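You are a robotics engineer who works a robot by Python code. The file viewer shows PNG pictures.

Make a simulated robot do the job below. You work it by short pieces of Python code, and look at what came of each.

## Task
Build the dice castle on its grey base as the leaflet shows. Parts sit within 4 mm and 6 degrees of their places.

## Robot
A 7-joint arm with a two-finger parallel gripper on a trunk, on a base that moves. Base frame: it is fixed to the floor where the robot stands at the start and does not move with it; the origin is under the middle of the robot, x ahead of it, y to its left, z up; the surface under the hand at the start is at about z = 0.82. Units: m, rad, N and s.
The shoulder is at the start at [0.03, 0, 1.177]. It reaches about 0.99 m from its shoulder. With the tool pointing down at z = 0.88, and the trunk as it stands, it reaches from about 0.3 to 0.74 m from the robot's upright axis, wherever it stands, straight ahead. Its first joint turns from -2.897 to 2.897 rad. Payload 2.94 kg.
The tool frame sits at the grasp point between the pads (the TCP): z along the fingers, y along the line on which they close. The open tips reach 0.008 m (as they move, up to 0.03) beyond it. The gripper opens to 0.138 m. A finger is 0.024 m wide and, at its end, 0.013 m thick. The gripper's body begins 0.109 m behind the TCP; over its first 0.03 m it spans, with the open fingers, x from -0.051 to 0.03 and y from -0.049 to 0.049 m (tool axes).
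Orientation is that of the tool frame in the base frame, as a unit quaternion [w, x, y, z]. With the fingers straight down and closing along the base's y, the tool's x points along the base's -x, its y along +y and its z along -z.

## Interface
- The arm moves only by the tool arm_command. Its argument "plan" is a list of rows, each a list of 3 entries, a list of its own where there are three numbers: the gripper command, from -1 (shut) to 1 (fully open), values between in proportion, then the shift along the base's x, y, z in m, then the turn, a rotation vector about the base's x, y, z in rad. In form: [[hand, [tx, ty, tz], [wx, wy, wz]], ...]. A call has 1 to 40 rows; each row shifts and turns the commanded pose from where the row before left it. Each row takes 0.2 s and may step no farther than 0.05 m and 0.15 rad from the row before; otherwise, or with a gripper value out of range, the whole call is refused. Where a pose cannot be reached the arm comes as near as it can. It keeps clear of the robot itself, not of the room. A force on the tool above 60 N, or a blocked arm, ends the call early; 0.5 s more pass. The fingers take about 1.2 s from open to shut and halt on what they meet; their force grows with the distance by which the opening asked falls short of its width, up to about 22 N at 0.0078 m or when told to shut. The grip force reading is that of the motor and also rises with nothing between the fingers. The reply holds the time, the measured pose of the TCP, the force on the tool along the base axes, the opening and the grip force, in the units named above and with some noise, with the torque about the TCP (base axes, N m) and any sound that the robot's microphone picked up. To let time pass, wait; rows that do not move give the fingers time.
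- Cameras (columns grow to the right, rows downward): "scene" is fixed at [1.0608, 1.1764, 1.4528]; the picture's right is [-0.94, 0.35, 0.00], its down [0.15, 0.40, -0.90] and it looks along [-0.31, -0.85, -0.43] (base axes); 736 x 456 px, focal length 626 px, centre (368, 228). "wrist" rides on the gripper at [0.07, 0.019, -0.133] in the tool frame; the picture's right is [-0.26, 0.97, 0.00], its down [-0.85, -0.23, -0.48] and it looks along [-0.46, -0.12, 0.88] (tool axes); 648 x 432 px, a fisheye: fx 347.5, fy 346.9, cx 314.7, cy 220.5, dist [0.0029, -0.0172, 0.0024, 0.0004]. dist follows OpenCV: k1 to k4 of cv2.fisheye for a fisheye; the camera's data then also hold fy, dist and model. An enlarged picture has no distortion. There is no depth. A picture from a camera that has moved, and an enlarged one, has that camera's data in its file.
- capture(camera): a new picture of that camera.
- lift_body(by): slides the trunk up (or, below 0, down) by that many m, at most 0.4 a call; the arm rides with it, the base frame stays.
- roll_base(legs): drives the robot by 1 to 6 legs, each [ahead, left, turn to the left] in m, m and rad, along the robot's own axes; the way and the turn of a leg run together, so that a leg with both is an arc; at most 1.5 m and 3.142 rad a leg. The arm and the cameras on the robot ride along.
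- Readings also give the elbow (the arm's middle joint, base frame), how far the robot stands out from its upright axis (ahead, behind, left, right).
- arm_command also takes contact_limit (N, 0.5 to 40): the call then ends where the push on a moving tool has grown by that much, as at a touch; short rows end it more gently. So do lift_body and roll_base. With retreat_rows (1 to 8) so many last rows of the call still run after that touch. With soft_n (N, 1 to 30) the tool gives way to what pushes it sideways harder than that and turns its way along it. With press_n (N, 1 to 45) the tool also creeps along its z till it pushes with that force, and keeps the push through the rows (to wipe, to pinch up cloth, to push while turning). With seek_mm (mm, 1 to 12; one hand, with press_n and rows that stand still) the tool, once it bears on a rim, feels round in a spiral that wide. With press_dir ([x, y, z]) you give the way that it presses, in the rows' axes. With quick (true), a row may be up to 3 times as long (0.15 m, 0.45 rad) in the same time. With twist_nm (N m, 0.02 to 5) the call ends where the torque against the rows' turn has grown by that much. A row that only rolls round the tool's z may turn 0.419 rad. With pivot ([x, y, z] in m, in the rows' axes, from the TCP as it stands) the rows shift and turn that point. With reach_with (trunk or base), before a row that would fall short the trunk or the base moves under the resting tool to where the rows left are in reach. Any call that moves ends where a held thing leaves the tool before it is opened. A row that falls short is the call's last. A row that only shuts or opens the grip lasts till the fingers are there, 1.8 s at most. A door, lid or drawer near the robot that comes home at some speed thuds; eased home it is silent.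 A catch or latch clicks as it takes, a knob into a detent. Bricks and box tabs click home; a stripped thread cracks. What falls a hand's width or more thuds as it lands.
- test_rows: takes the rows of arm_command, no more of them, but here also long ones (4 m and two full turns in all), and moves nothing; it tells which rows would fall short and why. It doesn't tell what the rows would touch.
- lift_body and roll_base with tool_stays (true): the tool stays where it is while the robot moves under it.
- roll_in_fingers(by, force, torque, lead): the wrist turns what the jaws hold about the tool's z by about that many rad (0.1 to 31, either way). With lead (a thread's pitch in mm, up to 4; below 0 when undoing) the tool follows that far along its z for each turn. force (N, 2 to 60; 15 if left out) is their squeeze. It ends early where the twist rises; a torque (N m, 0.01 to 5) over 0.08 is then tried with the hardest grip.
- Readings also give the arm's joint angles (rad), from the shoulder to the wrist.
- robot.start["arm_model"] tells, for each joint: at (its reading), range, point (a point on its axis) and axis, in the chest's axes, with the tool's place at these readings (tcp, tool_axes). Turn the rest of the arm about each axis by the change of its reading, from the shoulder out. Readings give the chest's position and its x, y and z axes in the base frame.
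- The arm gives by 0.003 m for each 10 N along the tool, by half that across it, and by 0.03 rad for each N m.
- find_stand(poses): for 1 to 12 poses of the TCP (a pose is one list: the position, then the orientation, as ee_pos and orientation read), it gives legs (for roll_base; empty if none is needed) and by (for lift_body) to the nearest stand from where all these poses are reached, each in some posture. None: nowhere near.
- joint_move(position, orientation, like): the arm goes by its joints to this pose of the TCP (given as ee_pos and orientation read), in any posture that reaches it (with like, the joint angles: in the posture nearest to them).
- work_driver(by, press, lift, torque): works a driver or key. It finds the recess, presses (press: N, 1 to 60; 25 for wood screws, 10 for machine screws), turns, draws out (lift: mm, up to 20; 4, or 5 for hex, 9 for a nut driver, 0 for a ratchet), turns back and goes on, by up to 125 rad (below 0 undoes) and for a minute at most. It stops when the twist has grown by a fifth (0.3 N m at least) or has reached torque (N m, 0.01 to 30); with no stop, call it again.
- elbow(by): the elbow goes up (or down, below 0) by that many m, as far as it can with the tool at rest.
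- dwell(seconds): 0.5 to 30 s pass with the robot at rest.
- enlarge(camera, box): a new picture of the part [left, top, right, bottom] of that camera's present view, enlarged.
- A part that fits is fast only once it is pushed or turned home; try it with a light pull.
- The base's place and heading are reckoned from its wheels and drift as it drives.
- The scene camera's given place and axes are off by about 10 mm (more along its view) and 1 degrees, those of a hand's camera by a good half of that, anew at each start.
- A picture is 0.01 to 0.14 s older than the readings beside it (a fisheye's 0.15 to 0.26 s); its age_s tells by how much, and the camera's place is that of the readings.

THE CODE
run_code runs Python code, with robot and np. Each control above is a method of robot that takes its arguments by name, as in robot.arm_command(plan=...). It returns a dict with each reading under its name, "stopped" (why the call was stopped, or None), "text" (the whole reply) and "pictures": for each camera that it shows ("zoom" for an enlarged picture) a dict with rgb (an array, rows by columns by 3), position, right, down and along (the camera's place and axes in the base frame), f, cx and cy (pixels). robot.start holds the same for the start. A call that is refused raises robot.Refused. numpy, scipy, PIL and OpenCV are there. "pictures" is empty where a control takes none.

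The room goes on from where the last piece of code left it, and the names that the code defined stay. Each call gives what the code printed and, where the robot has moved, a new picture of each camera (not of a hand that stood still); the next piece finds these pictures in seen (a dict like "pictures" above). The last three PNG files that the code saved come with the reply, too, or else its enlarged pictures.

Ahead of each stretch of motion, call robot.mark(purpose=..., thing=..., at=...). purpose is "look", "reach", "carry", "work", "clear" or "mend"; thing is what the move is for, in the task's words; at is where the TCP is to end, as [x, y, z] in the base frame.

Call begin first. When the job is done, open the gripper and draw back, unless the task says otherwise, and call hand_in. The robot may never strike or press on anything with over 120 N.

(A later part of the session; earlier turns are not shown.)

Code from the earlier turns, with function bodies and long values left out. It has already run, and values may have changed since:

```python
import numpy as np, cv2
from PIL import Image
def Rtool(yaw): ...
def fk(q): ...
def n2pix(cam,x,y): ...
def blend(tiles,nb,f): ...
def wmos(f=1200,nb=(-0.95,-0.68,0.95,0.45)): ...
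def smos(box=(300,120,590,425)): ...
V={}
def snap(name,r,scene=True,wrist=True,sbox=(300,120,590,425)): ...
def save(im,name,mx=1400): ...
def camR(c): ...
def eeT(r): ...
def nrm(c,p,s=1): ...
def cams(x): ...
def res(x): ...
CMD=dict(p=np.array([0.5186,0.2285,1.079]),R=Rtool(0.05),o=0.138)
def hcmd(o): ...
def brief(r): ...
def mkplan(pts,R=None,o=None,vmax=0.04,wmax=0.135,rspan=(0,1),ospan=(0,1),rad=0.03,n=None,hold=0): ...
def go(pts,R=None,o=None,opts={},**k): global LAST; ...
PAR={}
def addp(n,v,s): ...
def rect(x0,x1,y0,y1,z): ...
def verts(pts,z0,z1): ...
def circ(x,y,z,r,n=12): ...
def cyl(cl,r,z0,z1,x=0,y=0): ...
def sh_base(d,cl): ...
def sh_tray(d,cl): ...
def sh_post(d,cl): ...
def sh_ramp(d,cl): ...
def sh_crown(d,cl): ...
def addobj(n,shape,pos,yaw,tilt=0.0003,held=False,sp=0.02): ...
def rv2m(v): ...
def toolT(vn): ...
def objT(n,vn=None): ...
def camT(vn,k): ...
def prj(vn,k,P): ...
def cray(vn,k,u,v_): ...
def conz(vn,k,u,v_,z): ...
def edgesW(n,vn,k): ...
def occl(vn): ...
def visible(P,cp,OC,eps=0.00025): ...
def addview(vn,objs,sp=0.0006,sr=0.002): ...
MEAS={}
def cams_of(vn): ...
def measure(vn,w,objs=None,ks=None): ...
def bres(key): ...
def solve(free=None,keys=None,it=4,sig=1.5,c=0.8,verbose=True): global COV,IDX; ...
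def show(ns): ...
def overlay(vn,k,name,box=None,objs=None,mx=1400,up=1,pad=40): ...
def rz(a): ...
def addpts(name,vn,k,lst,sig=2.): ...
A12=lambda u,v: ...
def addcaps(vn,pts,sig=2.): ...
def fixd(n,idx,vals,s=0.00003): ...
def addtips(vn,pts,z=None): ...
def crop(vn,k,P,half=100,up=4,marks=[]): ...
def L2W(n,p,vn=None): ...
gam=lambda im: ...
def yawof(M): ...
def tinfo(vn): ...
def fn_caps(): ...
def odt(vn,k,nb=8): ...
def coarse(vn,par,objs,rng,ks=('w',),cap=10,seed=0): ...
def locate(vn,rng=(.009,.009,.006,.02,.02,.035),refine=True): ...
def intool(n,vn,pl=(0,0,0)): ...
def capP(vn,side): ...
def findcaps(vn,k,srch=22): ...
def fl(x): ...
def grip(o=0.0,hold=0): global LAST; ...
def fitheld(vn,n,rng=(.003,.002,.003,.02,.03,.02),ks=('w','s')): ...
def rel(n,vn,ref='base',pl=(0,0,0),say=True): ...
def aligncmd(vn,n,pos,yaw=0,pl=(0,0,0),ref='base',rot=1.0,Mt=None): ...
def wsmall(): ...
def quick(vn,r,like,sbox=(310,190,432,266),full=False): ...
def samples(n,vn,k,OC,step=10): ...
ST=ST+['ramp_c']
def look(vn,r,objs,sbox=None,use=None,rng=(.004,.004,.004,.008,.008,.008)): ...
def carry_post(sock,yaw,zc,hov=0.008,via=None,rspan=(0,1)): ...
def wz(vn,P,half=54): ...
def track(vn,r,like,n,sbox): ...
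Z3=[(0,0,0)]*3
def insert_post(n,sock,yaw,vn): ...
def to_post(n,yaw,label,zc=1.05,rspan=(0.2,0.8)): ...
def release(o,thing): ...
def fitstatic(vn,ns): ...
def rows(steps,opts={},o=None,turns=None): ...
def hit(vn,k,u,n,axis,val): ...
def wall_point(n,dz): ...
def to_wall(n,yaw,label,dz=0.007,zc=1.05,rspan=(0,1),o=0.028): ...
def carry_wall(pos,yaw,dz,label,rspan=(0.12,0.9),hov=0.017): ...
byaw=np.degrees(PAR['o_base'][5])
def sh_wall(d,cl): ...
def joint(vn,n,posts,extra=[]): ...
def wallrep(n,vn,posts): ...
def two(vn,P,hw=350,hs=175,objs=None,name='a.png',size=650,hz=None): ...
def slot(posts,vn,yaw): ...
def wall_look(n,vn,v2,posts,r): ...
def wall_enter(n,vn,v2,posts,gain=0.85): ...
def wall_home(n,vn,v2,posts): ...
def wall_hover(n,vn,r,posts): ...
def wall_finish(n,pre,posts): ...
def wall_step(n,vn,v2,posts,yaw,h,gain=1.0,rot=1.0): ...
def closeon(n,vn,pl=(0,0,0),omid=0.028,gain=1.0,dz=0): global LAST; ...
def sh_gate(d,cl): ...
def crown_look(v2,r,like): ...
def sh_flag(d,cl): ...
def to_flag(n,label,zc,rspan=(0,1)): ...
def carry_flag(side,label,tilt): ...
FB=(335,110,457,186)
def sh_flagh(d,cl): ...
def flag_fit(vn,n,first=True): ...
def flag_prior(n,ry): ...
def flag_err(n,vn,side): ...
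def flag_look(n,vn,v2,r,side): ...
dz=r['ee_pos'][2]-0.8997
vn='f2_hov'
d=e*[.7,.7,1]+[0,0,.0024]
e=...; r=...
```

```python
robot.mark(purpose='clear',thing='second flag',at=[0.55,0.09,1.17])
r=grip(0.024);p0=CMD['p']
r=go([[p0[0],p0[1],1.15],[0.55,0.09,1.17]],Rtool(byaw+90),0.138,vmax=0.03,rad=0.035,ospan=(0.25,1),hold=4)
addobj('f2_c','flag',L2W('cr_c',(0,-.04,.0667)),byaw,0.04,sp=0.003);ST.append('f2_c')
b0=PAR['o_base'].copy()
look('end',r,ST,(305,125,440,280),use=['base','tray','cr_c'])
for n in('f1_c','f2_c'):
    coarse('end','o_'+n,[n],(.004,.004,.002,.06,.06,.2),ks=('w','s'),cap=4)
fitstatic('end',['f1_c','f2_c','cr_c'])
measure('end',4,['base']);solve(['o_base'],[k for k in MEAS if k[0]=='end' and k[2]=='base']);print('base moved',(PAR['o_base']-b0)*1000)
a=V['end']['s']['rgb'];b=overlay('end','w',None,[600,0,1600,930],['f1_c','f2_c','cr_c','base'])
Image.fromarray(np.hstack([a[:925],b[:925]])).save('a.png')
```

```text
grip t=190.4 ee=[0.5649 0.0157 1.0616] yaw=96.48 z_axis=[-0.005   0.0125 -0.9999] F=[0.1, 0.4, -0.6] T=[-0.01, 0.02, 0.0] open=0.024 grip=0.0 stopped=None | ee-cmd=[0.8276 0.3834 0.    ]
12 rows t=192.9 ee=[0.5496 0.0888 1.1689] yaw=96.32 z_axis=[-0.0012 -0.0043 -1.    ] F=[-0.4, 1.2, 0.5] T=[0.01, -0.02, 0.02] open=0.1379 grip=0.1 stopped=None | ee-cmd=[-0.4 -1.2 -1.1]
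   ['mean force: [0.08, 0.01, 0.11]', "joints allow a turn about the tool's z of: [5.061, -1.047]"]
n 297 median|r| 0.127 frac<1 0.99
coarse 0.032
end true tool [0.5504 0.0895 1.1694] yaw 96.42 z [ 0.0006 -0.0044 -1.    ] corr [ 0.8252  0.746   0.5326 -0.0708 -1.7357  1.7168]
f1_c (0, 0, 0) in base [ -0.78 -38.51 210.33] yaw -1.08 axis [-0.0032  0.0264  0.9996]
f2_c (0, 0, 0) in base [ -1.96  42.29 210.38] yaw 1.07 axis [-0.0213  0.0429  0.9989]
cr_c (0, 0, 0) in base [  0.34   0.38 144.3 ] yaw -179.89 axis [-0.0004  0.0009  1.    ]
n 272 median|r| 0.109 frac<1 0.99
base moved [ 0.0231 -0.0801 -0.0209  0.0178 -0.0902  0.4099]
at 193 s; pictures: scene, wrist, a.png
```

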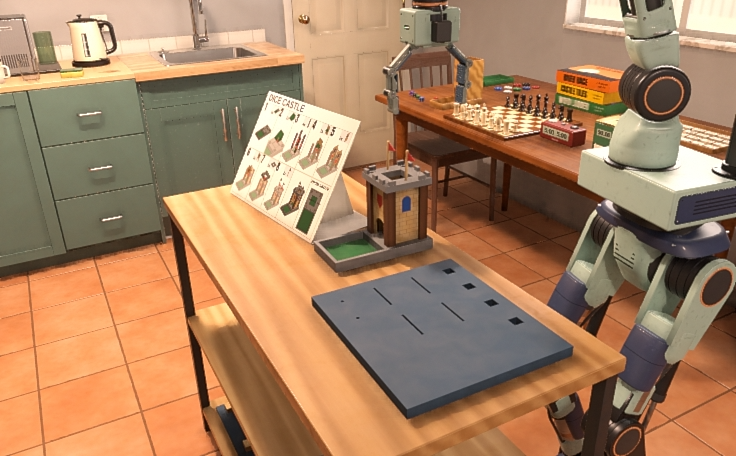

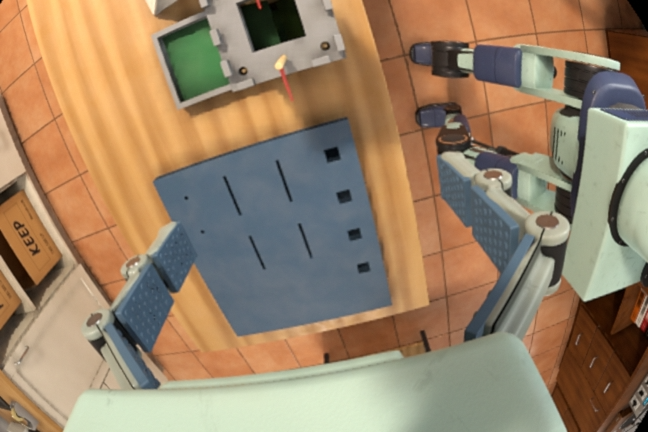

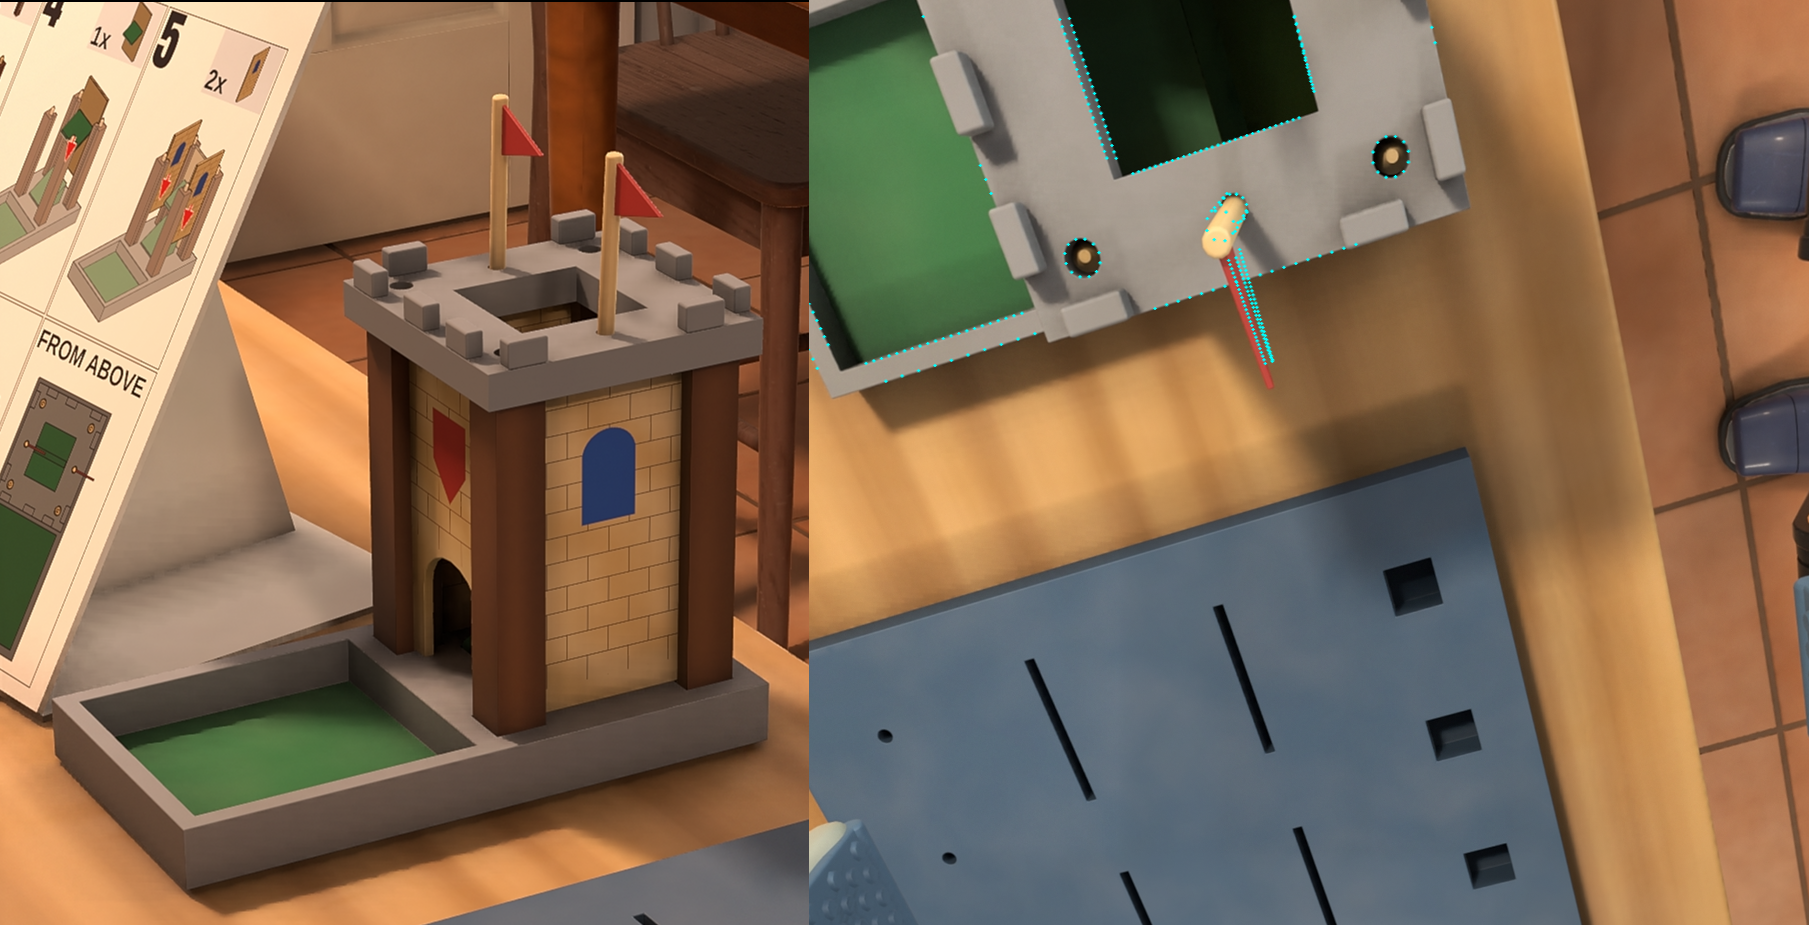

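```python
for vn,n,y in(('end','f2_c',-.04),('f2_4','f1_c',.04)):
    V[vn]['skip']=[s for s in V[vn]['skip'] if s[1]!=n]
    addobj(n,'flag',L2W('cr_c',(0,y-.004,.0667)),byaw,0.06,sp=0.003);PAR['o_'+n][3]=-0.05
    print(coarse(vn,'o_'+n,[n],(.003,.004,.002,.05,.05,.15),ks=('w','s'),cap=4));fitstatic(vn,[n])
    for z in(-.039,-.0667,-.0774): rel(n,vn,pl=(0,0,z))
def ov(vn,k,n,h,size=400):
    u=prj(vn,k,L2W(n,(0,.01,-.025)))[0];u=np.maximum(u,h);return cv2.resize(overlay(vn,k,None,list(np.r_[u-h,u+h].astype(int)),[n],up=4,mx=size),(size,size))
Image.fromarray(np.hstack([ov('end','w','f2_c',130),ov('end','s','f2_c',130),ov('f2_4','w','f1_c',200),ov('end','s','f1_c',130)])).save('a.png')
```

```text
0.09485866874456406
f2_c (0, 0, 0) in base [ -0.42  45.03 211.48] yaw 1.16 axis [-0.0085  0.0642  0.9979]
f2_c (0, 0, -0.039) in base [ -0.08  42.52 172.57] yaw 1.16 axis [-0.0085  0.0642  0.9979]
f2_c (0, 0, -0.0667) in base [  0.15  40.74 144.92] yaw 1.16 axis [-0.0085  0.0642  0.9979]
f2_c (0, 0, -0.0774) in base [  0.25  40.06 134.25] yaw 1.16 axis [-0.0085  0.0642  0.9979]
0.12907671928405762
f1_c (0, 0, 0) in base [  0.64 -35.26 211.42] yaw -0.60 axis [0.0093 0.0606 0.9981]
f1_c (0, 0, -0.039) in base [  0.28 -37.62 172.49] yaw -0.60 axis [0.0093 0.0606 0.9981]
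f1_c (0, 0, -0.0667) in base [  0.02 -39.3  144.84] yaw -0.60 axis [0.0093 0.0606 0.9981]
f1_c (0, 0, -0.0774) in base [ -0.08 -39.95 134.16] yaw -0.60 axis [0.0093 0.0606 0.9981]
at 193 s; pictures: a.png
```

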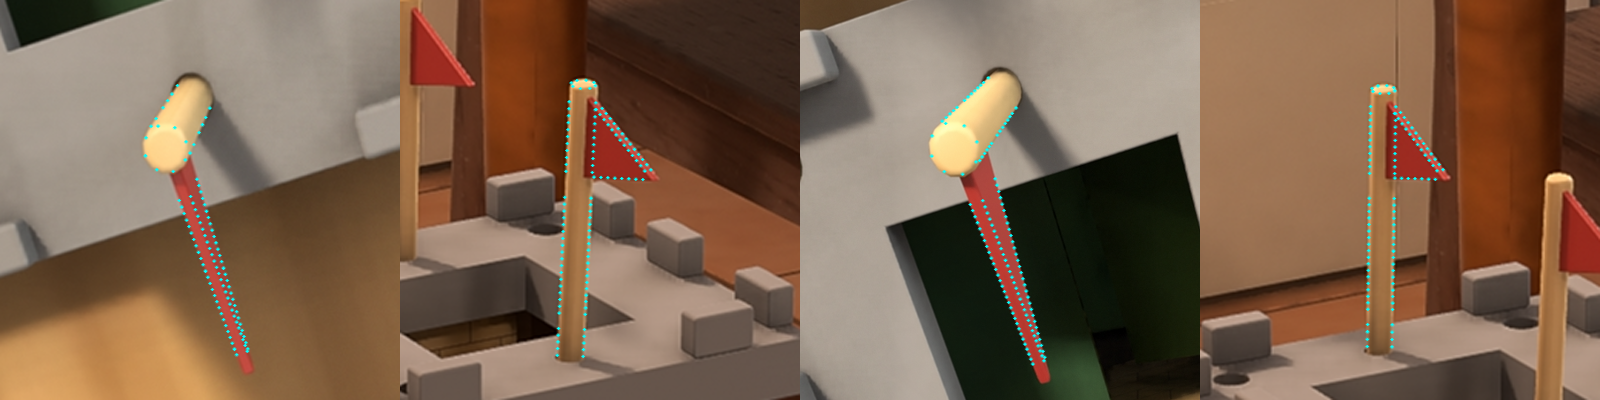

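Request:
hand_in()

```text
Handed in.
```

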